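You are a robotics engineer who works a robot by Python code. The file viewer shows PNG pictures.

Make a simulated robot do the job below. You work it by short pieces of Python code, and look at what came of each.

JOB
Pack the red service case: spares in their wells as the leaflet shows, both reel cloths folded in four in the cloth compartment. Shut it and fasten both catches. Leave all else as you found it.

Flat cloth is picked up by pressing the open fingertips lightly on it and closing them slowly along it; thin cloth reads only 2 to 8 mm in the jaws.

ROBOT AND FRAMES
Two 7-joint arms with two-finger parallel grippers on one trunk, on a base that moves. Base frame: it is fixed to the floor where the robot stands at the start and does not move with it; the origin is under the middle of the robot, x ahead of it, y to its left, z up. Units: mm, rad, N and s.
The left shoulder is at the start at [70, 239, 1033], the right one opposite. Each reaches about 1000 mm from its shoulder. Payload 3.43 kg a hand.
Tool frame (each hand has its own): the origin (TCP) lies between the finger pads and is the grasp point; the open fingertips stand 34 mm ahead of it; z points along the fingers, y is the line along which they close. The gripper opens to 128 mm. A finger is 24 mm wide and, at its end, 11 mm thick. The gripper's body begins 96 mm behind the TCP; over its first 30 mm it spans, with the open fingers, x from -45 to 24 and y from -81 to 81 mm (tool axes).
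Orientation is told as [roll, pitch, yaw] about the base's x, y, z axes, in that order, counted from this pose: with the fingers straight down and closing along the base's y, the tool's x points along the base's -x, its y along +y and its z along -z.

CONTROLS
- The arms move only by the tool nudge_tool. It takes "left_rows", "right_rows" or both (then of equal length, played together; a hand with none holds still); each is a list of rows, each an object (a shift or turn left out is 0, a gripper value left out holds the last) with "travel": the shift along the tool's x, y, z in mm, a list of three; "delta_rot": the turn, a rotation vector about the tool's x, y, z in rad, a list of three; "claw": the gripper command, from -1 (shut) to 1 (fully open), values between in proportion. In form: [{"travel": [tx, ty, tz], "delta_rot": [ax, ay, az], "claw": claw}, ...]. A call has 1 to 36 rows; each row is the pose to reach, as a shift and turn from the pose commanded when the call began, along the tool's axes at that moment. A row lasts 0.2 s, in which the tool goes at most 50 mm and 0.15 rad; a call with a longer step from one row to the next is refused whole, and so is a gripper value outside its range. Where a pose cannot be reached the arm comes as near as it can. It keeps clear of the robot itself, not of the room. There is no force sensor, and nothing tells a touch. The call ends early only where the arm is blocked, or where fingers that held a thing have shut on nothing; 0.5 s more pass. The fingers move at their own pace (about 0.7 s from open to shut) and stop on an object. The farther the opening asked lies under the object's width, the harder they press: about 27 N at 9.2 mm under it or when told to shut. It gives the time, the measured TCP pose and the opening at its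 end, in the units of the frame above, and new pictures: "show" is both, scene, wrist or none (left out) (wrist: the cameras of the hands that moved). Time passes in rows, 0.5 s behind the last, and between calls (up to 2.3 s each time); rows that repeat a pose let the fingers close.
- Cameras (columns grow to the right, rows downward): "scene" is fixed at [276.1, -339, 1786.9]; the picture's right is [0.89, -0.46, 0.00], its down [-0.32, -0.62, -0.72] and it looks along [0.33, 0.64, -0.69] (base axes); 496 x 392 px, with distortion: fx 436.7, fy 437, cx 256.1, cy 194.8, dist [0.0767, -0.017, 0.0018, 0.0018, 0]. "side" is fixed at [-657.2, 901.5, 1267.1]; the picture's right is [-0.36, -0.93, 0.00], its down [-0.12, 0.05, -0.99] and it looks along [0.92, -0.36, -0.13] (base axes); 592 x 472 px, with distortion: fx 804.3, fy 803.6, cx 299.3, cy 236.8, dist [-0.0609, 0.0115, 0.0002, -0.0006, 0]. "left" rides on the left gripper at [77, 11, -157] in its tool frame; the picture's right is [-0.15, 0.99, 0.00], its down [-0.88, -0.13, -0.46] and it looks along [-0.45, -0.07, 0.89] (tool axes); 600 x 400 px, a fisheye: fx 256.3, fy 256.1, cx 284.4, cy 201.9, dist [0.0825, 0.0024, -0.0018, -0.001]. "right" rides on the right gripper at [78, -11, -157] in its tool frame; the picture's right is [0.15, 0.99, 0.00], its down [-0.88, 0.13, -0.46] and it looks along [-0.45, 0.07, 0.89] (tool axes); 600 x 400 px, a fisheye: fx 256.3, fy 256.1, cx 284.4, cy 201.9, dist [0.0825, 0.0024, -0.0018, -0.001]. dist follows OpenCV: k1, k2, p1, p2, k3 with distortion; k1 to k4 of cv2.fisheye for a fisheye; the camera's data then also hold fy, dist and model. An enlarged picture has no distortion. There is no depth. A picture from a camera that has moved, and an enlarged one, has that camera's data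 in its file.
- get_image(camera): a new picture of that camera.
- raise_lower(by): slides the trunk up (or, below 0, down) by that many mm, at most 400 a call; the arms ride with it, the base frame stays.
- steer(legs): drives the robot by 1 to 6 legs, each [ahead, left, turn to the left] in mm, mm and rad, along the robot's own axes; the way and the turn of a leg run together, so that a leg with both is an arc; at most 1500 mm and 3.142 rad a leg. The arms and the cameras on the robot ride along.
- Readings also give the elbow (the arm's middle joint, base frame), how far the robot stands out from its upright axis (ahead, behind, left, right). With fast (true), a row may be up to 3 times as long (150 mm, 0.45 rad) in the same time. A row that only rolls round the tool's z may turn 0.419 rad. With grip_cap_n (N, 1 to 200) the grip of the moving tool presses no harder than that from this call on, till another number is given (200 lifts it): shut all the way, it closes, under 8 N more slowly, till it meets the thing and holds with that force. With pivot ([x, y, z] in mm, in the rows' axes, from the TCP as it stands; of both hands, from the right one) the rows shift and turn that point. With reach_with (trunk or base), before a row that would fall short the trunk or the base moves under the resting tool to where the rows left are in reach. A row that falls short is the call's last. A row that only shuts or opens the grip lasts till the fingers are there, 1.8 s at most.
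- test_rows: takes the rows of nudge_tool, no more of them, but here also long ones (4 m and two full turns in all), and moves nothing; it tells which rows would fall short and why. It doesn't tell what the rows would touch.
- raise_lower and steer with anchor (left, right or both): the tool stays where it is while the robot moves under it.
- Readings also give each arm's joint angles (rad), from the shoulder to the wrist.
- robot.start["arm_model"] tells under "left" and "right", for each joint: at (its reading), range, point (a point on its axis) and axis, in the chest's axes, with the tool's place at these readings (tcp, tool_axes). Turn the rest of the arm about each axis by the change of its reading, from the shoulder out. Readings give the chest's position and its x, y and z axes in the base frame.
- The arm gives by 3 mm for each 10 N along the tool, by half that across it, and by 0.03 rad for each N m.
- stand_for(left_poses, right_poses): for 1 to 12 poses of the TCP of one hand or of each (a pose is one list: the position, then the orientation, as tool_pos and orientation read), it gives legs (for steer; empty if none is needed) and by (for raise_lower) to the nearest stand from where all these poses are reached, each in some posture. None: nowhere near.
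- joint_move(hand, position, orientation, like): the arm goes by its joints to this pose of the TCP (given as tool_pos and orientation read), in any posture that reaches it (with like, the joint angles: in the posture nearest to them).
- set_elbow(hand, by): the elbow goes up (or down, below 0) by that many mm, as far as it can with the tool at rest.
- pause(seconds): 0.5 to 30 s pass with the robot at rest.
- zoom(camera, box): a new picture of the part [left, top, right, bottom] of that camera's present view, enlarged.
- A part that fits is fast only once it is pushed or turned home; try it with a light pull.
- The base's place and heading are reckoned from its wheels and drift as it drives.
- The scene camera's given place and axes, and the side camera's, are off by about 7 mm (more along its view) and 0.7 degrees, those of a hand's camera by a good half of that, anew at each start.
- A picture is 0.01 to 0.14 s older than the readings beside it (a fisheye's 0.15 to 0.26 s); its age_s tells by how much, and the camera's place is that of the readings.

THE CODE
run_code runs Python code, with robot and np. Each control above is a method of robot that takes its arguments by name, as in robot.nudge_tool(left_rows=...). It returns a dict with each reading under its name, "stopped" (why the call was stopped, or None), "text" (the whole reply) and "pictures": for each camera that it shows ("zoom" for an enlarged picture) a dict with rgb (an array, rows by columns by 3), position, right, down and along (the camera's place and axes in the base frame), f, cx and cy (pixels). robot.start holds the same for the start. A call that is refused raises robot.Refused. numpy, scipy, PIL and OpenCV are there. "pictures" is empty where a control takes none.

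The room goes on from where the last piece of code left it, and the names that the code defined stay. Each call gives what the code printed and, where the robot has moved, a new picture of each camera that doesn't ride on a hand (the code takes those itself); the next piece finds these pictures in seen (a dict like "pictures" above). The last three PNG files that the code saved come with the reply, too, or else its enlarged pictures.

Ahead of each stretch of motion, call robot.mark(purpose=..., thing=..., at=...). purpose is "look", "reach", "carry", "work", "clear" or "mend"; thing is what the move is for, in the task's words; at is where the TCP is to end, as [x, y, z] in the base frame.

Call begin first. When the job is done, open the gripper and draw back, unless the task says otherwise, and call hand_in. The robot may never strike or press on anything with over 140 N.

Request:
begin()

```text
The code runs in /workdir/runs/start0.
time_s: 0.0
left_tool_pos: [453.7, 423.6, 945.1]
left_orientation: [-0.002, 0.0, 0.0]
left_finger_gap: 128.2
left_joint angles: [2.293, 1.267, -1.986, 2.091, 1.885, -1.709, 0.803]
left_elbow: [196.0, 639.0, 1127.0]
right_tool_pos: [719.5, -64.8, 972.1]
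right_orientation: [0.0, 0.002, 0.0]
right_finger_gap: 128.2
right_joint angles: [1.874, 0.218, -1.644, 1.082, 1.834, -1.702, 0.869]
right_elbow: [477.0, -300.0, 1158.0]
trunk travel left (down, up): [-513.0, 427.0]
robot x, y, heading: [3.1, 2.2, 0.003]
stands out: [770.0, 300.0, 720.0, 380.0]
chest position: [4.1, 1.6, 1032.8]
chest axes: [[1.0, 0.0, -0.004], [0.0, 1.0, -0.0016], [0.004, 0.0016, 1.0]]
at 0 s; pictures: scene, side
```

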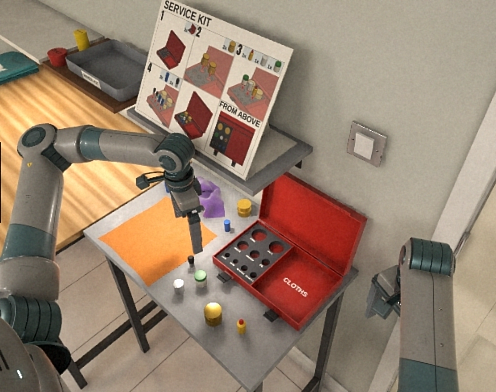

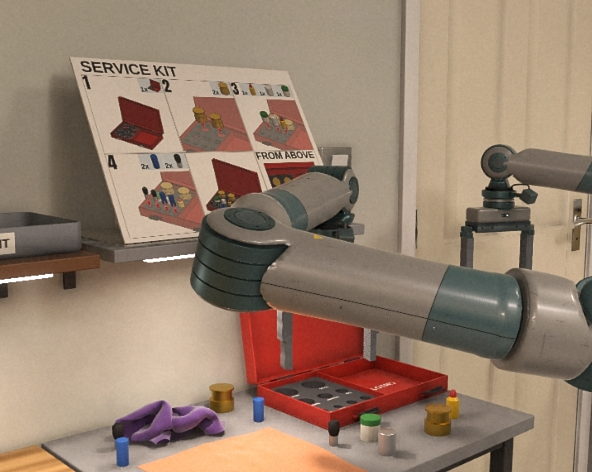

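```python
print(robot.start.keys())
print(robot.start['text'])
print(robot.start['arm_model'])
from PIL import Image
def sv(p,name):
    Image.fromarray(p['rgb']).save(name)
z1=robot.zoom(camera='scene',box=[130,0,300,180])
print({k:(v if k!='rgb' else v.shape) for k,v in z1['pictures']['zoom'].items()})
z2=robot.zoom(camera='side',box=[65,50,335,255])
z3=robot.zoom(camera='scene',box=[150,170,380,350])
```

```text
dict_keys(['stopped', 'text', 'time_s', 'left_tool_pos', 'left_orientation', 'left_finger_gap', 'left_joint angles', 'left_elbow', 'right_tool_pos', 'right_orientation', 'right_finger_gap', 'right_joint angles', 'right_elbow', 'trunk travel left (down, up)', 'robot x, y, heading', 'stands out', 'chest position', 'chest axes', 'pictures', 'arm_model'])
time_s: 0.0
left_tool_pos: [453.7, 423.6, 945.1]
left_orientation: [-0.002, 0.0, 0.0]
left_finger_gap: 128.2
left_joint angles: [2.293, 1.267, -1.986, 2.091, 1.885, -1.709, 0.803]
left_elbow: [196.0, 639.0, 1127.0]
right_tool_pos: [719.5, -64.8, 972.1]
right_orientation: [0.0, 0.002, 0.0]
right_finger_gap: 128.2
right_joint angles: [1.874, 0.218, -1.644, 1.082, 1.834, -1.702, 0.869]
right_elbow: [477.0, -300.0, 1158.0]
trunk travel left (down, up): [-513.0, 427.0]
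robot x, y, heading: [3.1, 2.2, 0.003]
stands out: [770.0, 300.0, 720.0, 380.0]
chest position: [4.1, 1.6, 1032.8]
chest axes: [[1.0, 0.0, -0.004], [0.0, 1.0, -0.0016], [0.004, 0.0016, 1.0]]
{'left': {'at': [2.29301, 1.26676, -1.98601, 2.09178, 1.88426, -1.70868, 0.80285], 'range': [[-1.15192, 2.96706], [-0.40143, 2.56563], [-2.56563, 2.56563], [0.03491, 2.51327], [-2.86234, 2.86234], [-2.00713, 2.00713], [-3.00197, 3.00197]], 'point': [[65.9, 161.7, 0.9], [65.9, 237.8, 1.0], [94.7, 360.4, 26.7], [191.8, 637.5, 95.9], [287.2, 583.2, 121.2], [444.4, 420.1, 153.5], [444.8, 420.2, 98.5]], 'axis': [[0.0, -1.0, -0.0016], [-0.664, -0.0012, 0.7477], [-0.2239, -0.9538, -0.2003], [0.3197, 0.1223, -0.9396], [-0.6871, 0.7127, -0.141], [-0.7192, -0.6948, -0.0069], [-0.0075, -0.0022, 1.0]], 'slides': [False, False, False, False, False, False, False], 'tcp': [446.2, 420.6, -82.5], 'tool_axes': [[-1.0, -0.0001, -0.0075], [-0.0001, 1.0, 0.0022], [0.0075, 0.0022, -1.0]]}, 'right': {'at': [1.87431, 0.21834, -1.64375, 1.08158, 1.83469, -1.70135, 0.86952], 'range': [[-1.15192, 2.96706], [-0.40143, 2.56563], [-2.56563, 2.56563], [0.03491, 2.51327], [-2.86234, 2.86234], [-2.00713, 2.00713], [-3.00197, 3.00197]], 'point': [[65.9, -164.9, 0.4], [65.9, -241.1, 0.2], [185.5, -269.0, 38.2], [471.9, -302.3, 126.6], [564.0, -241.9, 149.9], [710.1, -68.5, 181.1], [710.5, -68.3, 126.1]], 'axis': [[0.0, -1.0, -0.0016], [0.3027, 0.0015, -0.9531], [0.9305, -0.217, 0.2952], [-0.2869, 0.0696, 0.9554], [0.6384, 0.7575, 0.1365], [0.7643, -0.6448, 0.0035], [0.0068, 0.0026, -1.0]], 'slides': [False, False, False, False, False, False, False], 'tcp': [711.7, -67.9, -54.9], 'tool_axes': [[-1.0, -0.0006, -0.0068], [-0.0006, 1.0, 0.0026], [0.0068, 0.0026, -1.0]]}}
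{'position': array([ 276.1, -339. , 1786.9]), 'right': array([ 0.8885, -0.4589,  0.    ]), 'down': array([-0.3183, -0.6163, -0.7203]), 'along': array([ 0.3305,  0.64  , -0.6937]), 'f': 954.2, 'cx': 337.2, 'cy': 420.1, 'age_s': 0.047, 'rgb': (388, 496, 3)}
at 0 s; pictures: 002_zoom.png, 003_zoom.png, 004_zoom.png
```

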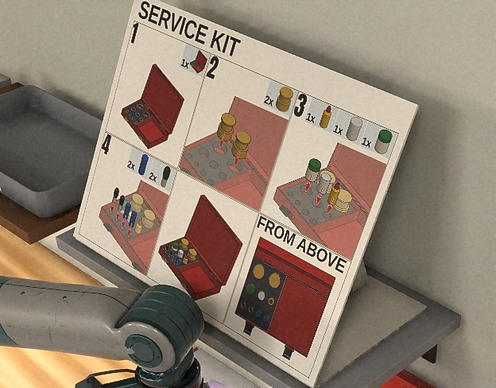

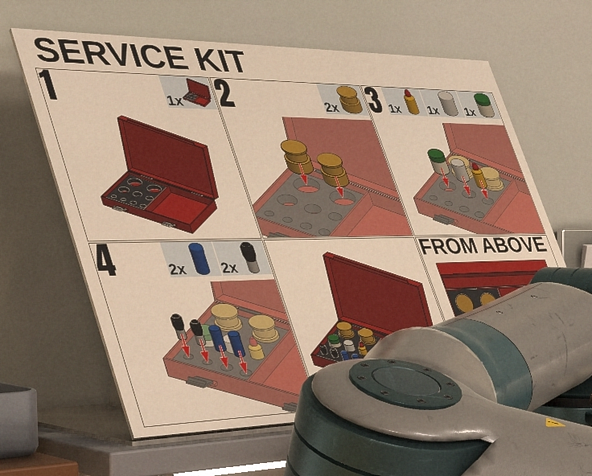

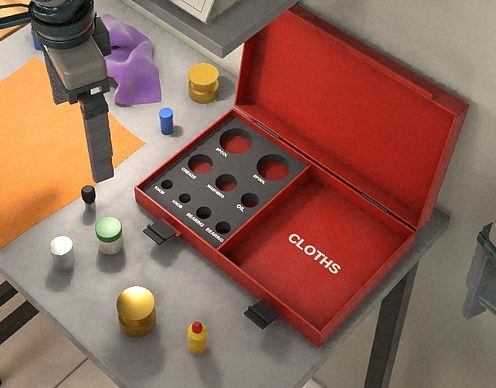

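```python
z1=robot.zoom(camera='scene',box=[205,95,275,170])
z2=robot.zoom(camera='scene',box=[210,215,300,290])
z3=robot.zoom(camera='side',box=[160,75,330,175])
```

```text
at 0 s; pictures: 005_zoom.png, 006_zoom.png, 007_zoom.png
```

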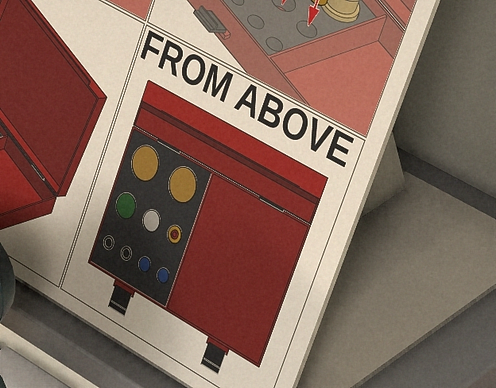

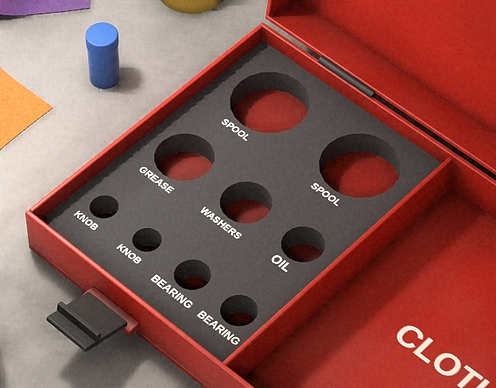

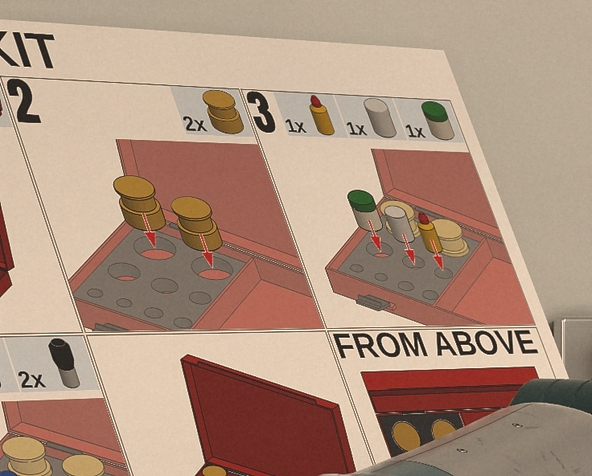

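```python
z1=robot.zoom(camera='side',box=[90,350,290,472])
L=robot.get_image(camera='left'); R=robot.get_image(camera='right')
sv(L['pictures']['left'],'L.png'); sv(R['pictures']['right'],'R.png'); sv(z1['pictures']['zoom'],'Z.png')
print({k:(v if k!='rgb' else v.shape) for k,v in L['pictures']['left'].items()})
```

```text
{'position': array([ 374.8,  435.6, 1102.2]), 'right': array([ 0.1466,  0.9892, -0.0015]), 'down': array([ 0.8801, -0.1296,  0.4568]), 'along': array([ 0.4517, -0.0682, -0.8896]), 'f': 256.3, 'cx': 284.4, 'cy': 201.9, 'fy': 256.1, 'dist': array([ 0.0825,  0.0024, -0.0018, -0.001 ]), 'model': 'fisheye', 'age_s': 0.197, 'rgb': (400, 600, 3)}
at 0 s; pictures: L.png, R.png, Z.png
```

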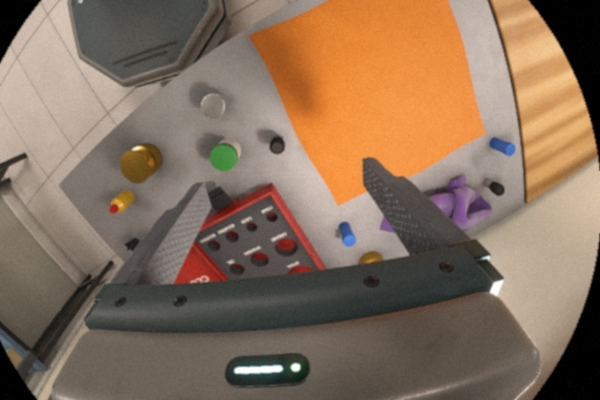

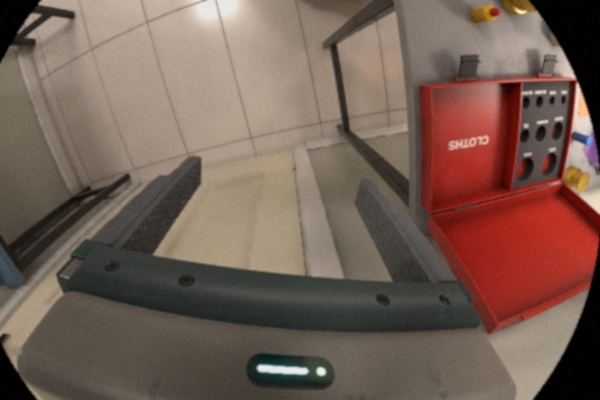

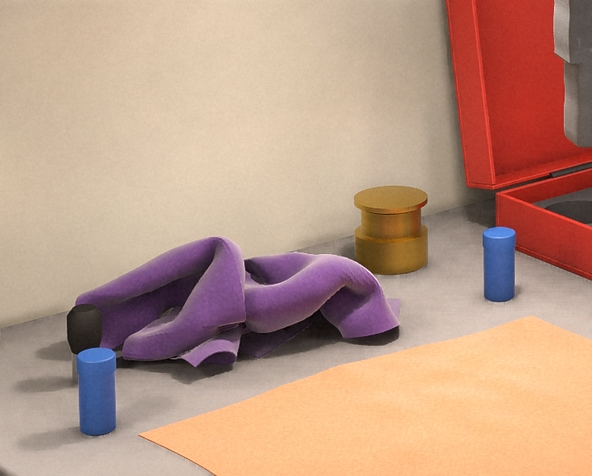

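```python
import cv2
from scipy.spatial.transform import Rotation as Rot
np.set_printoptions(precision=1,suppress=True)
def cam_R(p): return np.array([p['right'],p['down'],p['along']],float)
def ray(p,u,v):
    f=p['f']; fy=p.get('fy',f)
    K=np.array([[f,0,p['cx']],[0,fy,p['cy']],[0,0,1.]])
    pt=np.array([[[u,v]]],float)
    if p.get('model')=='fisheye':
        x=(u-p['cx'])/f; y=(v-p['cy'])/fy; td=np.hypot(x,y); k=p['dist']; t=td
        for i in range(30):
            g=t*(1+k[0]*t**2+k[1]*t**4+k[2]*t**6+k[3]*t**8)-td
            dg=1+3*k[0]*t**2+5*k[1]*t**4+7*k[2]*t**6+9*k[3]*t**8
            t-=g/dg
        d=np.array([np.sin(t)*x/max(td,1e-9),np.sin(t)*y/max(td,1e-9),np.cos(t)])
    elif p.get('dist') is not None:
        q=cv2.undistortPoints(pt,K,np.array(p['dist'],float))[0,0]; d=np.array([q[0],q[1],1])
    else: d=np.array([(u-p['cx'])/f,(v-p['cy'])/fy,1])
    d=cam_R(p).T@d
    return np.array(p['position'],float),d/np.linalg.norm(d)
def proj(p,X):
    X=np.atleast_2d(np.array(X,float)); c=(X-p['position'])@cam_R(p).T
    f=p['f']; fy=p.get('fy',f)
    if p.get('model')=='fisheye':
        r=np.hypot(c[:,0],c[:,1]); t=np.arctan2(r,c[:,2]); k=p['dist']
        td=t*(1+k[0]*t**2+k[1]*t**4+k[2]*t**6+k[3]*t**8)
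        x=c[:,0]/np.maximum(r,1e-9)*td; y=c[:,1]/np.maximum(r,1e-9)*td
    else:
        x=c[:,0]/c[:,2]; y=c[:,1]/c[:,2]
        if p.get('dist') is not None:
            k1,k2,p1,p2,k3=p['dist']; r2=x*x+y*y; g=1+k1*r2+k2*r2**2+k3*r2**3
            x,y=x*g+2*p1*x*y+p2*(r2+2*x*x), y*g+p1*(r2+2*y*y)+2*p2*x*y
    return np.stack([f*x+p['cx'],fy*y+p['cy']],1)
def onz(p,u,v,z):
    o,d=ray(p,u,v); return o+d*(z-o[2])/d[2]
def tri(*obs):
    A=np.zeros((3,3)); b=np.zeros(3); rs=[ray(*o) for o in obs]
    for o,d in rs:
        M=np.eye(3)-np.outer(d,d); A+=M; b+=M@o
    X=np.linalg.solve(A,b)
    return X,[round(float(np.linalg.norm(np.cross(X-o,d))),1) for o,d in rs]
def Z(cam,box):
    return robot.zoom(camera=cam,box=[int(b) for b in box])['pictures']['zoom']
L0=L['pictures']['left']; R0=R['pictures']['right']
S0=robot.get_image(camera='scene')['pictures']['scene']; D0=robot.get_image(camera='side')['pictures']['side']
print({k:(v if k!='rgb' else v.shape) for k,v in S0.items()})
a1=Z('side',[300,370,470,472]); sv(a1,'a1.png')
a2=Z('scene',[165,245,265,345]); sv(a2,'a2.png')
a3=Z('left',[90,70,310,230]); sv(a3,'a3.png')
print({k:(v if k!='rgb' else v.shape) for k,v in a3.items()})
```

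```text
{'position': array([ 276.1, -339. , 1786.9]), 'right': array([ 0.9, -0.5,  0. ]), 'down': array([-0.3, -0.6, -0.7]), 'along': array([ 0.3,  0.6, -0.7]), 'f': 436.7, 'cx': 256.1, 'cy': 194.8, 'fy': 437.0, 'dist': array([ 0.1, -0. ,  0. ,  0. ,  0. ]), 'model': 'radial', 'age_s': 0.047, 'rgb': (392, 496, 3)}
{'position': array([ 374.8,  435.6, 1102.2]), 'right': array([ 0.1,  1. , -0. ]), 'down': array([ 0.9, -0.1,  0.5]), 'along': array([ 0.5, -0.1, -0.9]), 'f': 558.1, 'cx': 540.0, 'cy': 447.2, 'age_s': 0.197, 'rgb': (600, 600, 3)}
at 0 s; pictures: a1.png, a2.png, a3.png
```

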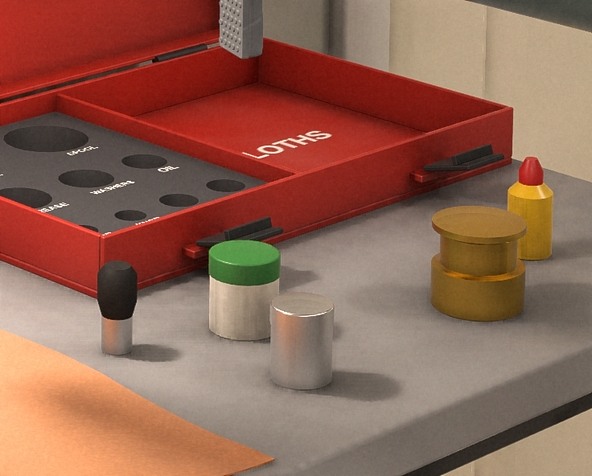

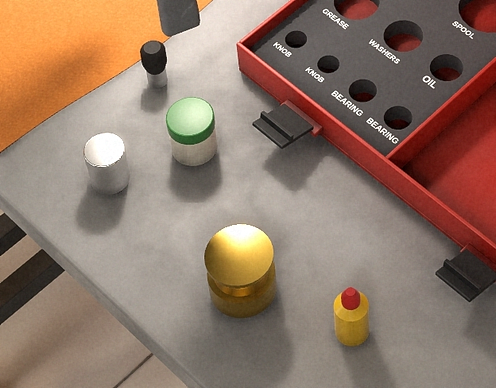

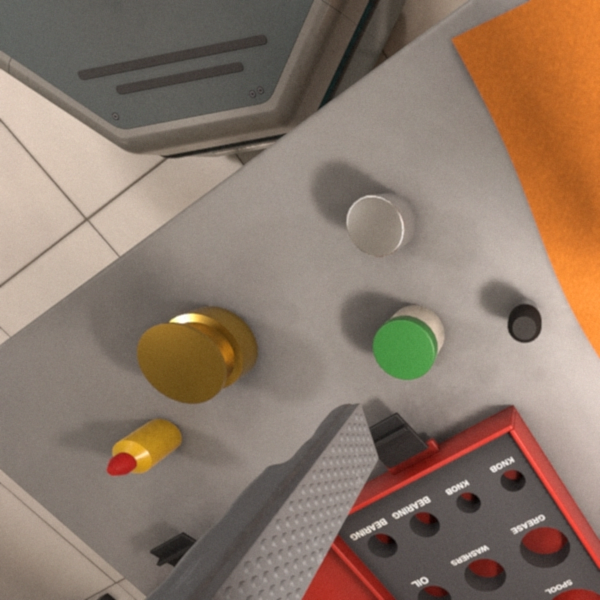

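```python
pts={'green':[(a1,244,249),(a2,190,116),(a3,405,348)],
'washer':[(a1,302,304),(a2,104,148),(a3,376,225)],
'spoolA':[(a1,479,221),(a2,239,255),(a3,183,362)],
'oil':[(a1,531,158),(a2,350,291),(a3,110,467)],
'knobA':[(a1,117,264),(a2,153,46),(a3,525,323)],
'caseFL':[(a1,103,234),(a2,237,43),(a3,514,407)],
'orangeNear':[(a1,274,459),(a3,453,41)]}
for k,o in pts.items(): print(k,*tri(*o))
b1=Z('right',[400,0,600,260]); sv(b1,'b1.png')
b2=Z('left',[310,90,540,280]); sv(b2,'b2.png')
b3=Z('scene',[70,160,270,320]); sv(b3,'b3.png')
```

```text
green [457.2 349.8 815.5] [2.2, 6.4, 5.7]
washer [395.5 352.2 813.6] [3.2, 7.3, 5.0]
spoolA [444.9 232.5 818.7] [2.5, 5.6, 4.0]
oil [495.1 172.  827.4] [2.0, 5.2, 3.5]
knobA [454.3 415.3 818.4] [2.3, 8.2, 7.3]
caseFL [508.1 398.8 809.3] [3.4, 10.4, 11.6]
orangeNear [318.8 401.6 779.5] [0.2, 0.2]
at 0 s; pictures: b1.png, b2.png, b3.png
```

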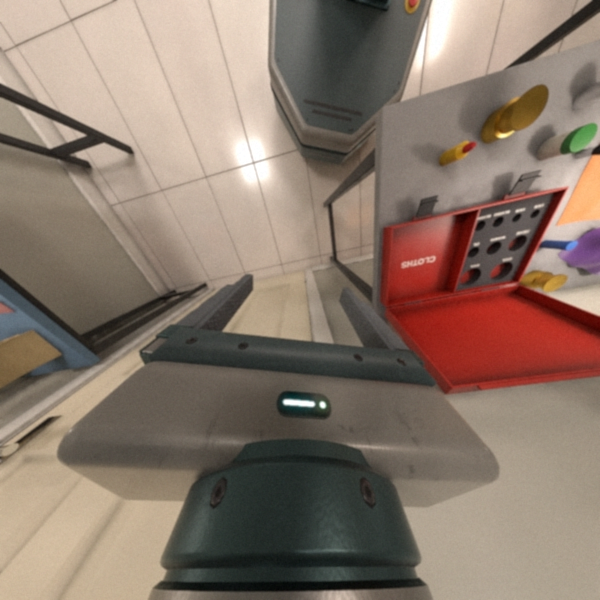

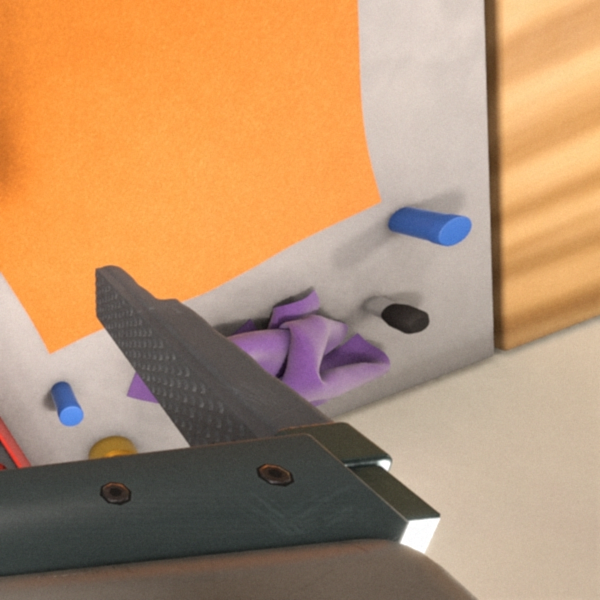

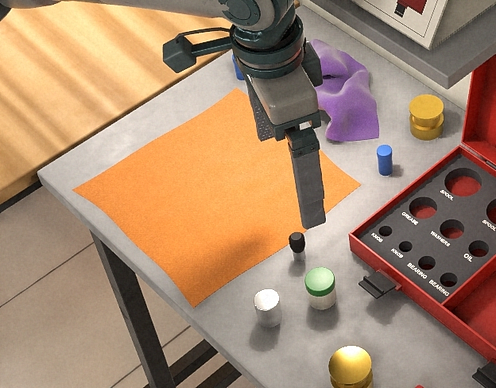

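```python
c1=Z('right',[410,40,590,220]); sv(c1,'c1.png')
c2=Z('side',[230,290,400,425]); sv(c2,'c2.png')
c3=Z('scene',[245,165,375,335]); sv(c3,'c3.png')
```

```text
at 0 s; pictures: c1.png, c2.png, c3.png
```

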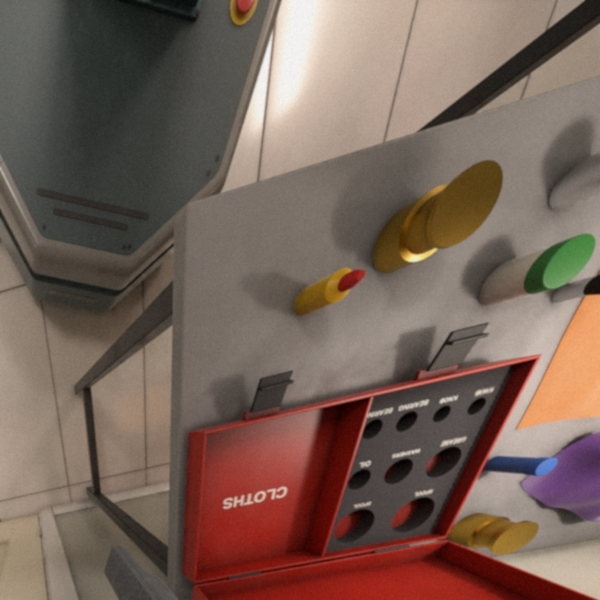

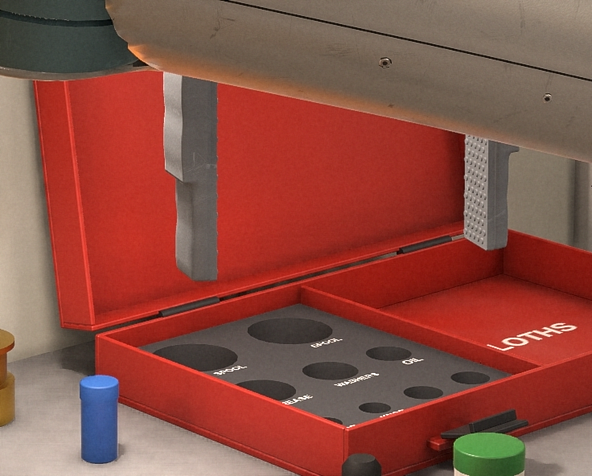

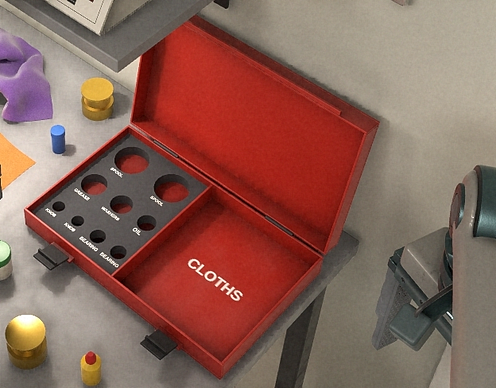

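```python
from scipy.optimize import least_squares
def tool_R(o):  # columns = tool axes in base
    return Rot.from_euler('xyz',o).as_matrix()@np.diag([-1.,1,-1])
zs=z2['pictures']['zoom']; zd=z1['pictures']['zoom']
st=robot.start
def tag(p,cam,r=None):
    p['cam']=cam
    if r is not None: p['Rt']=tool_R(r[cam+'_orientation']); p['tcp']=np.array(r[cam+'_tool_pos'])
    return p
for p in (a1,c2,zd,D0): tag(p,'side')
for p in (a2,b3,c3,zs,S0): tag(p,'scene')
for p in (a3,b2,L0): tag(p,'left',st)
for p in (b1,c1,R0): tag(p,'right',st)
CAL={c:np.zeros(6) for c in ('scene','side','left','right')}  # shift (cam axes, mm), rot (cam axes, rad)
def cor(p,cal=None):
    e=(cal or CAL)[p['cam']]; Rc=cam_R(p)
    q=dict(p); q['position']=np.array(p['position'])+Rc.T@e[:3]
    Rn=(Rc.T@Rot.from_rotvec(e[3:]).as_matrix()).T
    q['right'],q['down'],q['along']=Rn
    return q
OBS={'green':[(a1,244,249),(a2,190,116),(a3,405,348),(c1,565,262)],
'washer':[(a1,302,304),(a2,104,148),(a3,376,225)],
'spoolA':[(a1,479,221),(a2,239,255),(a3,183,362),(c1,465,204)],
'oil':[(a1,531,158),(a2,350,291),(a3,110,467),(c1,364,273)],
'knobA':[(a1,117,264),(a2,153,46),(a3,525,323)],
'caseFL':[(a1,103,235),(zs,26,211),(a3,514,407),(c1,541,355)],
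'caseFR':[(a1,513,107),(c1,190,432),(c3,222,366)],
'caseBL':[(c2,96,335),(zs,262,24)],
'orN':[(a1,274,459),(a3,453,41),(b3,194,308)],
'orFR':[(zd,531,317),(b3,361,184),(b2,50,353),(c1,517,428)],
'orFL':[(zd,138,434),(b2,381,204)],
'w_sp1':[(zs,269,102),(c1,413,514)],
'w_sp2':[(zs,359,165),(c1,354,524),(c2,290,330)],
'w_gr':[(zs,184,157),(a3,545,546),(c1,444,462)],
'w_wa':[(zs,245,202),(a3,485,574),(c1,398,470),(c2,330,371)],
'w_oil':[(zs,303,244),(c1,358,479),(c2,388,353)],
'w_k1':[(zs,104,207),(a3,513,479),(c1,479,404)],
'w_k2':[(zs,146,239),(a3,468,502),(c1,442,413),(c2,375,408)],
'w_b1':[(zs,192,274),(a3,425,524),(c1,406,421),(c2,423,393)],
'w_b2':[(zs,238,310),(a3,382,545),(c2,470,378)],
'bearA':[(zs,101,33),(c2,99,381),(b2,70,414),(c1,546,466)],
'bearB':[(zd,96,355),(b2,455,231)],
'knobB':[(zd,84,308),(b2,417,321)],
'spoolB':[(zd,390,195),(c3,97,89),(c1,514,537)],
}
# known points: left finger tip corners
Rt=tool_R(st['left_orientation']); T=np.array(st['left_tool_pos'])
for nm,q in [('+y out -x',[-12,75,34]),('+y out +x',[12,75,34]),('+y in +x',[12,64,34]),('-y in -x',[-12,-64,34]),('-y in +x',[12,-64,34]),('-y out +x',[12,-75,34]),('-y out -x',[-12,-75,34])]:
    X=T+Rt@q; print(nm,proj(c2,X)[0],proj(b3,X)[0],proj(L0,X)[0])
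def BA(OBS,KN=[],verbose=True):
    names=list(OBS); X0=np.array([tri(*[(cor(p),u,v) for p,u,v in OBS[n]])[0] for n in names]); cams=list(CAL)
    def res(x):
        cal={c:x[6*i:6*i+6]*[1,1,1,.001,.001,.001] for i,c in enumerate(cams)}; X=x[24:].reshape(-1,3); r=[]; cache={}
        def C(p):
            if id(p) not in cache: cache[id(p)]=cor(p,cal)
            return cache[id(p)]
        for n,P in zip(names,X):
            for p,u,v in OBS[n]: r+=list((proj(C(p),P)[0]-[u,v])/1.0)
        for P,p,u,v in KN: r+=list((proj(C(p),P)[0]-[u,v])/2.0)
        for i,c in enumerate(cams):
            s=[5,5,8,9,9,9] if c in('scene','side') else [2.5,2.5,3,5,5,5]
            r+=list(x[6*i:6*i+6]/s)
        return np.array(r)
    x0=np.concatenate([CAL[c]*[1,1,1,1000,1000,1000] for c in cams]+[X0.ravel()])
    s=least_squares(res,x0,loss='soft_l1')
    for i,c in enumerate(cams): CAL[c]=s.x[6*i:6*i+6]*[1,1,1,.001,.001,.001]; print(c,s.x[6*i:6*i+6])
    P=dict(zip(names,s.x[24:].reshape(-1,3)))
    if verbose:
        for n in names: print(n,P[n],[round(float(np.linalg.norm(proj(cor(p),P[n])[0]-[u,v])),1) for p,u,v in OBS[n]])
    return P
P=BA(OBS)
```

```text
+y out -x [173.3 269.4] [264.8 132.8] [375.3 183.3]
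+y out +x [192.1 284.4] [244.6 139.9] [375.2 155.9]
+y in +x [215.9 281.6] [247.8 146.3] [362.  157.5]
-y in -x [458.7 237. ] [310.4 218.2] [212.8 204.9]
-y in +x [481.8 250.8] [288.9 226.5] [205.2 179.4]
-y out +x [503.7 248.3] [292.7 234. ] [193.  181.4]
-y out -x [480.3 234.6] [314.4 225.6] [201.  206.6]
scene [ -2.1  -0.9  -3.2  -4.2 -10.4 -10.4]
side [-0.6  2.7 -2.4  0.5 -0.8 -4.7]
left [-1.2  0.9  0.5  9.6  0.5  5.2]
right [ 0.8  0.1 -0.1 -1.6  3.1  0.3]
green [449.9 350.8 814.2] [3.7, 0.5, 0.8, 1.6]
washer [388.2 352.7 812.4] [0.6, 1.2, 0.7]
spoolA [437.8 233.9 818.8] [0.5, 0.7, 1.6, 0.9]
oil [487.8 174.4 827.8] [0.6, 1.2, 0.7, 1.8]
knobA [445.8 416.3 818.5] [0.6, 2.1, 1.9]
caseFL [503.6 398.8 809.8] [1.8, 0.2, 17.4, 0.8]
caseFR [614.3 106.4 809.4] [0.6, 11.5, 1.8]
caseBL [679.8 465.  809.5] [0.3, 0.4]
orN [316.3 402.  778.2] [0.2, 0.2, 0.6]
orFR [553.2 486.3 778.6] [0.9, 0.4, 1.0, 0.7]
orFL [470.8 721.3 778.2] [0.8, 1.0]
w_sp1 [660.5 417.6 798.9] [0.0, 0.1]
w_sp2 [684.5 354.1 798.6] [0.4, 0.8, 0.2]
w_gr [600.  403.6 798.3] [0.6, 0.3, 1.1]
w_wa [616.6 359.5 798.1] [0.2, 0.7, 0.2, 0.4]
w_oil [632.1 319.9 798. ] [0.4, 0.5, 0.1]
w_k1 [545.2 391.1 799.3] [1.5, 0.8, 0.9]
w_k2 [557.3 360.5 798.3] [0.5, 1.2, 0.5, 1.1]
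w_b1 [569.8 328.7 797.9] [0.4, 1.2, 0.3, 0.9]
w_b2 [581.5 296.7 798.2] [0.4, 1.4, 0.6]
bearA [589.7 493.1 816.9] [1.1, 0.1, 1.7, 0.3]
bearB [484.3 738.8 816.4] [0.4, 0.4]
knobB [547.5 734.8 817.1] [1.6, 1.9]
spoolB [667.9 536.  819.5] [0.9, 0.5, 1.2]
at 0 s; pictures: none, as the robot has not moved
```

```python
d1=Z('scene',[225,125,335,215]); sv(d1,'d1.png'); tag(d1,'scene')
d2=Z('side',[0,180,300,420]); sv(d2,'d2.png'); tag(d2,'side')
d3=Z('scene',[0,0,200,158]); sv(d3,'d3.png'); tag(d3,'scene')
ang=np.radians(20.65); U=np.array([np.cos(ang),np.sin(ang),0]); V=np.array([-np.sin(ang),np.cos(ang),0])
def uv(X): X=np.array(X,float); return np.stack([X@U,X@V,X[...,2]],-1)
def xy(q): q=np.array(q,float); return q[0]*U+q[1]*V+np.array([0,0,q[2]])
for n in P: print(n,uv(P[n]))
for nm,p,u,v in [('tableFL',b3,37,173),('tableFR',c1,187,204),('tableFR',S0,251,390),('tableFR',L0,60,186),('tableBL',b2,494,351),('tableBL',D0,41,441),('tableBR',c3,359,238),('orNL',b3,73,189)]:
    X=onz(cor(p),u,v,776.5); print(nm,X,uv(X))
```

```text
green [544.7 169.6 814.2]
washer [487.7 193.1 812.4]
spoolA [492.1  64.5 818.8]
oil [518.   -8.8 827.8]
knobA [564.  232.3 818.5]
caseFL [611.9 195.6 809.8]
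caseFR [ 612.4 -117.1  809.4]
caseBL [800.1 195.4 809.5]
orN [437.7 264.6 778.2]
orFR [689.1 259.9 778.6]
orFL [694.9 509.  778.2]
w_sp1 [765.4 157.8 798.9]
w_sp2 [765.4  89.9 798.6]
w_gr [703.8 166.1 798.3]
w_wa [703.7 119.  798.1]
w_oil [704.3  76.4 798. ]
w_k1 [648.1 173.7 799.3]
w_k2 [648.6 140.8 798.3]
w_b1 [649.1 106.7 797.9]
w_b2 [648.8  72.6 798.2]
bearA [725.7 253.5 816.9]
bearB [713.8 520.5 816.4]
knobB [771.5 494.5 817.1]
spoolB [814.  266.  819.5]
tableFL [196.8 686.2 776.5] [426.1 572.7 776.5]
tableFR [445.7  34.4 776.5] [ 429.2 -125.   776.5]
tableFR [446.6  34.3 776.5] [ 430.  -125.4  776.5]
tableFR [449.2  36.9 776.5] [ 433.3 -123.9  776.5]
tableBL [608.6 847.1 776.5] [868.3 578.  776.5]
tableBL [623.2 847.  776.5] [881.9 572.8 776.5]
tableBR [863.2 197.  776.5] [ 877.2 -120.1  776.5]
orNL [231.6 639.5 776.5] [442.3 516.8 776.5]
at 0 s; pictures: d1.png, d2.png, d3.png
```

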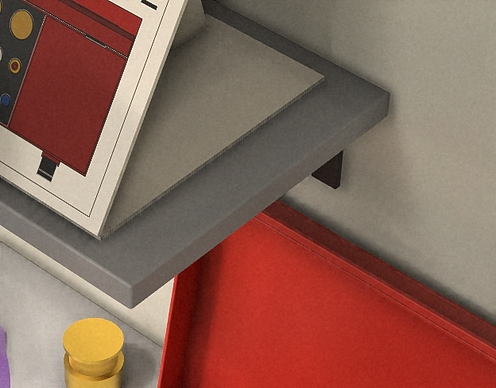

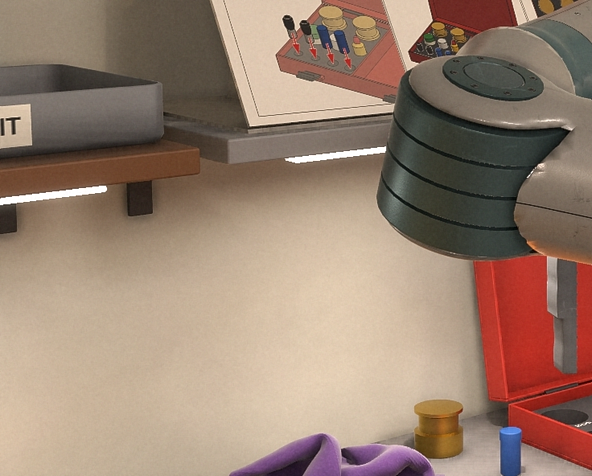

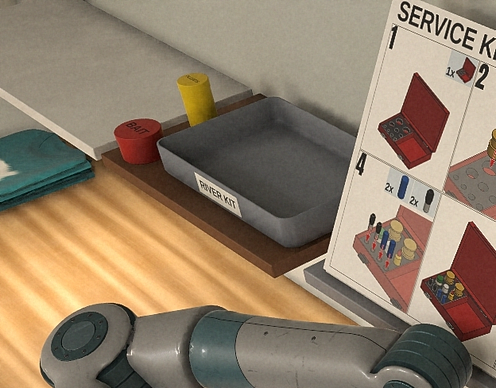

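```python
def T(*obs):
    X,e=tri(*[(cor(p),u,v) for p,u,v in obs]); return uv(X),e
print('shelf FL top',T((d2,229,136),(d3,305,271)))
print('shelf FL bot',T((d2,229,163),(d3,308,285)))
zsft=T((d2,229,136),(d3,305,271))[0][2]
for nm,p,u,v in [('shelfFR',d1,132,287),('shelfBR',d1,389,93),('leaf R',d1,100,238)]: print(nm,uv(onz(cor(p),u,v,zsft)))
print('brown shelf',T((d2,200,148),(d3,274,265)))
def onplane(p,u,v,n,d):
    o,r=ray(cor(p),u,v); return o+r*(d-o@n)/(r@n)
print('leaflet top', uv(onplane(S0,293,49,V,uv(onz(cor(d1),100,238,zsft))[1])))
print('lid top right rim',uv(onplane(c3,364,127,V,-117)),'back',uv(onplane(c3,379,121,V,-117)), 'lid bottom right',uv(onplane(c3,325,253,V,-117)),uv(onplane(c3,340,240,V,-117)))
print('lid left', uv(onplane(c2,97,325,V,195.5)),uv(onplane(c2,62,328,V,195.5)),uv(onplane(c2,65,80,V,195.5)),uv(onplane(c2,35,82,V,195.5)))
e1=Z('side',[350,400,400,440]); sv(e1,'e1.png'); tag(e1,'side')
e2=Z('side',[405,380,455,420]); sv(e2,'e2.png'); tag(e2,'side')
e3=Z('scene',[205,260,290,330]); sv(e3,'e3.png'); tag(e3,'scene')
```

```text
shelf FL top (array([ 653.7,  555.1, 1108.4]), [2.5, 2.5])
shelf FL bot (array([ 653.5,  555.5, 1089.7]), [2.6, 2.6])
shelfFR [ 653.1   75.2 1108.4]
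shelfBR [ 875.1   77.3 1108.4]
leaf R [ 669.2  113.8 1108.4]
brown shelf (array([ 635.2,  588.1, 1107.6]), [0.1, 0.1])
leaflet top [ 816.   113.8 1374.6]
lid top right rim [ 819.6 -117.  1022.4] back [ 853.7 -117.  1004.7] lid bottom right [ 797.4 -117.   824.4] [ 830.  -117.   816.9]
lid left [799.6 195.5 815.2] [829.1 195.5 806.5] [825.8 195.5 941. ] [851.4 195.5 935.5]
at 0 s; pictures: e1.png, e2.png, e3.png
```

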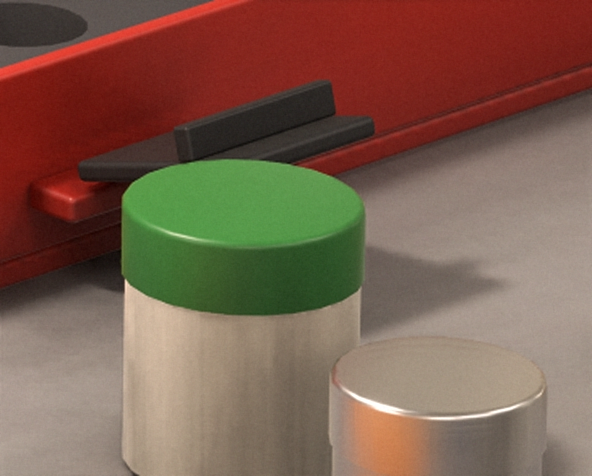

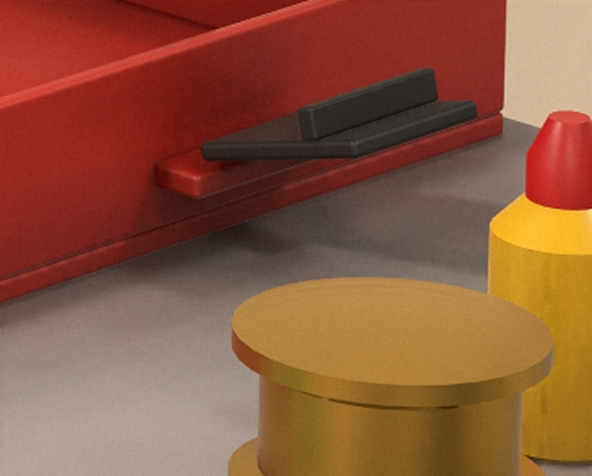

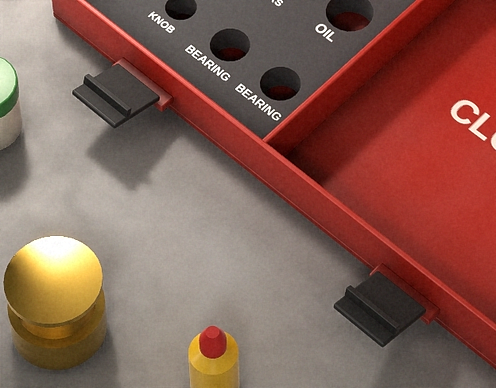

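```python
from scipy.ndimage import map_coordinates, gaussian_filter
def zoom_at(cam,X,half,r=None,base=None):
    b=cor(base); c=proj(b,X)[0]; H,W=base['rgb'].shape[:2]
    hw=half; hh=half*H/W if cam in('scene','side') else half
    x0=int(np.clip(c[0]-hw,0,W-2*hw)); y0=int(np.clip(c[1]-hh,0,H-2*hh))
    p=Z(cam,[x0,y0,x0+2*hw,y0+2*hh]); p['cam']=cam
    for k in('Rt','tcp','W'):
        if k in base: p[k]=base[k]
    return p
def circ(C,r,n=72,a0=0,a1=2*np.pi):
    a=np.linspace(a0,a1,n,endpoint=False); return np.array(C)+r*np.stack([np.cos(a),np.sin(a),0*a],1)
def edge_pts(p,C,r,w=4,n=72,sig=1.0,lum=False):
    q=cor(p); im=gaussian_filter(p['rgb'].astype(float),(sig,sig,0))
    A=proj(q,circ(C,r,n)); tg=np.roll(A,-1,0)-np.roll(A,1,0); N=np.stack([tg[:,1],-tg[:,0]],1); N/=np.linalg.norm(N,axis=1)[:,None]
    s=np.arange(-w,w+.01,.25); out=[]; H,W=im.shape[:2]
    for a,nv in zip(A,N):
        if not(w<a[0]<W-w-1 and w<a[1]<H-w-1): continue
        pts=a+s[:,None]*nv
        v=np.stack([map_coordinates(im[...,c],[pts[:,1],pts[:,0]],order=1) for c in range(3)],1)
        g=np.linalg.norm(v[4:]-v[:-4],axis=1) if not lum else np.abs(v[4:,1]-v[:-4,1])
        i=np.argmax(g)
        if 0<i<len(g)-1: out.append([*(a+s[i+2]*nv),g[i]])
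    return np.array(out)
def fit_circle(p,C,r,w=4,thr=2.0,fix_r=False,lum=False):
    C=np.array(C,float)
    for ww in (w,max(2.5,w*.6),2.5):
        E=edge_pts(p,C,r,ww,lum=lum); E=E[E[:,2]>thr]; q=cor(p)
        X=np.array([onz(q,e[0],e[1],C[2]) for e in E])
        r0=r
        s=least_squares(lambda x:np.r_[np.hypot(X[:,0]-x[0],X[:,1]-x[1])-x[2],(x[2]-r0)*(100 if fix_r else 0)],[C[0],C[1],r],loss='cauchy',f_scale=.25)
        C[:2]=s.x[:2]; r=s.x[2]
    return C,r,float(np.median(np.abs(s.fun))),len(E)
def draw(p,polys,name,sc=1,col=(0,255,255)):
    im=cv2.resize(p['rgb'],None,fx=sc,fy=sc,interpolation=cv2.INTER_CUBIC).copy(); q=cor(p)
    for Pn in polys:
        A=(proj(q,Pn)+.5)*sc-.5
        if len(A)==1: cv2.drawMarker(im,tuple(int(round(a)) for a in A[0]),col,cv2.MARKER_CROSS,8,1)
        else: cv2.polylines(im,[(A*16).round().astype(np.int32)],True,col,1,cv2.LINE_AA,4)
    if name: Image.fromarray(im).save(name)
    return im
RAD={'w_sp1':24,'w_sp2':24,'w_gr':18,'w_wa':15.5,'w_oil':13,'w_k1':8.5,'w_k2':8.5,'w_b1':10.5,'w_b2':10.5}
polys=[]
for n,r in RAD.items():
    C=P[n].copy(); C[2]=798.3
    C,rr,e,k=fit_circle(zs,C,r,4,lum=True); print(n,uv(C),round(2*rr,1),round(e,2),k); polys.append(circ(C,rr))
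draw(zs,polys,'o1.png',2)
polys=[]
for n,r in {'green':15.5,'washer':13.5,'spoolA':21}.items():
    for p in (a2,a3):
        C,rr,e,k=fit_circle(p,P[n],r,4); print(n,uv(C),round(2*rr,1),round(e,2),k)
    polys.append(circ(C,rr))
draw(a3,polys,'o2.png',1.5)
f1=zoom_at('side',xy([560,225,800]),50,base=D0); sv(f1,'o3.png')
```

```text
w_sp1 [766.  158.3 798.3] 45.7 0.14 72
w_sp2 [766.1  90.1 798.3] 45.6 0.12 71
w_gr [703.7 166.  798.3] 33.8 0.09 72
w_wa [703.9 118.9 798.3] 28.8 0.09 72
w_oil [704.   76.8 798.3] 23.8 0.09 72
w_k1 [648.6 173.8 798.3] 15.8 0.08 72
w_k2 [648.7 140.7 798.3] 15.8 0.09 72
w_b1 [648.7 106.6 798.3] 19.8 0.07 72
w_b2 [648.8  72.6 798.3] 19.8 0.08 72
green [543.7 170.4 814.2] 31.6 0.21 72
green [545.  168.6 814.2] 32.8 0.09 67
washer [487.1 193.6 812.4] 27.1 0.17 71
washer [487.9 192.  812.4] 28.1 0.12 70
spoolA [492.   64.7 818.8] 44.1 0.11 69
spoolA [493.2  64.  818.8] 45.5 0.19 63
at 0 s; pictures: o1.png, o2.png, o3.png
```

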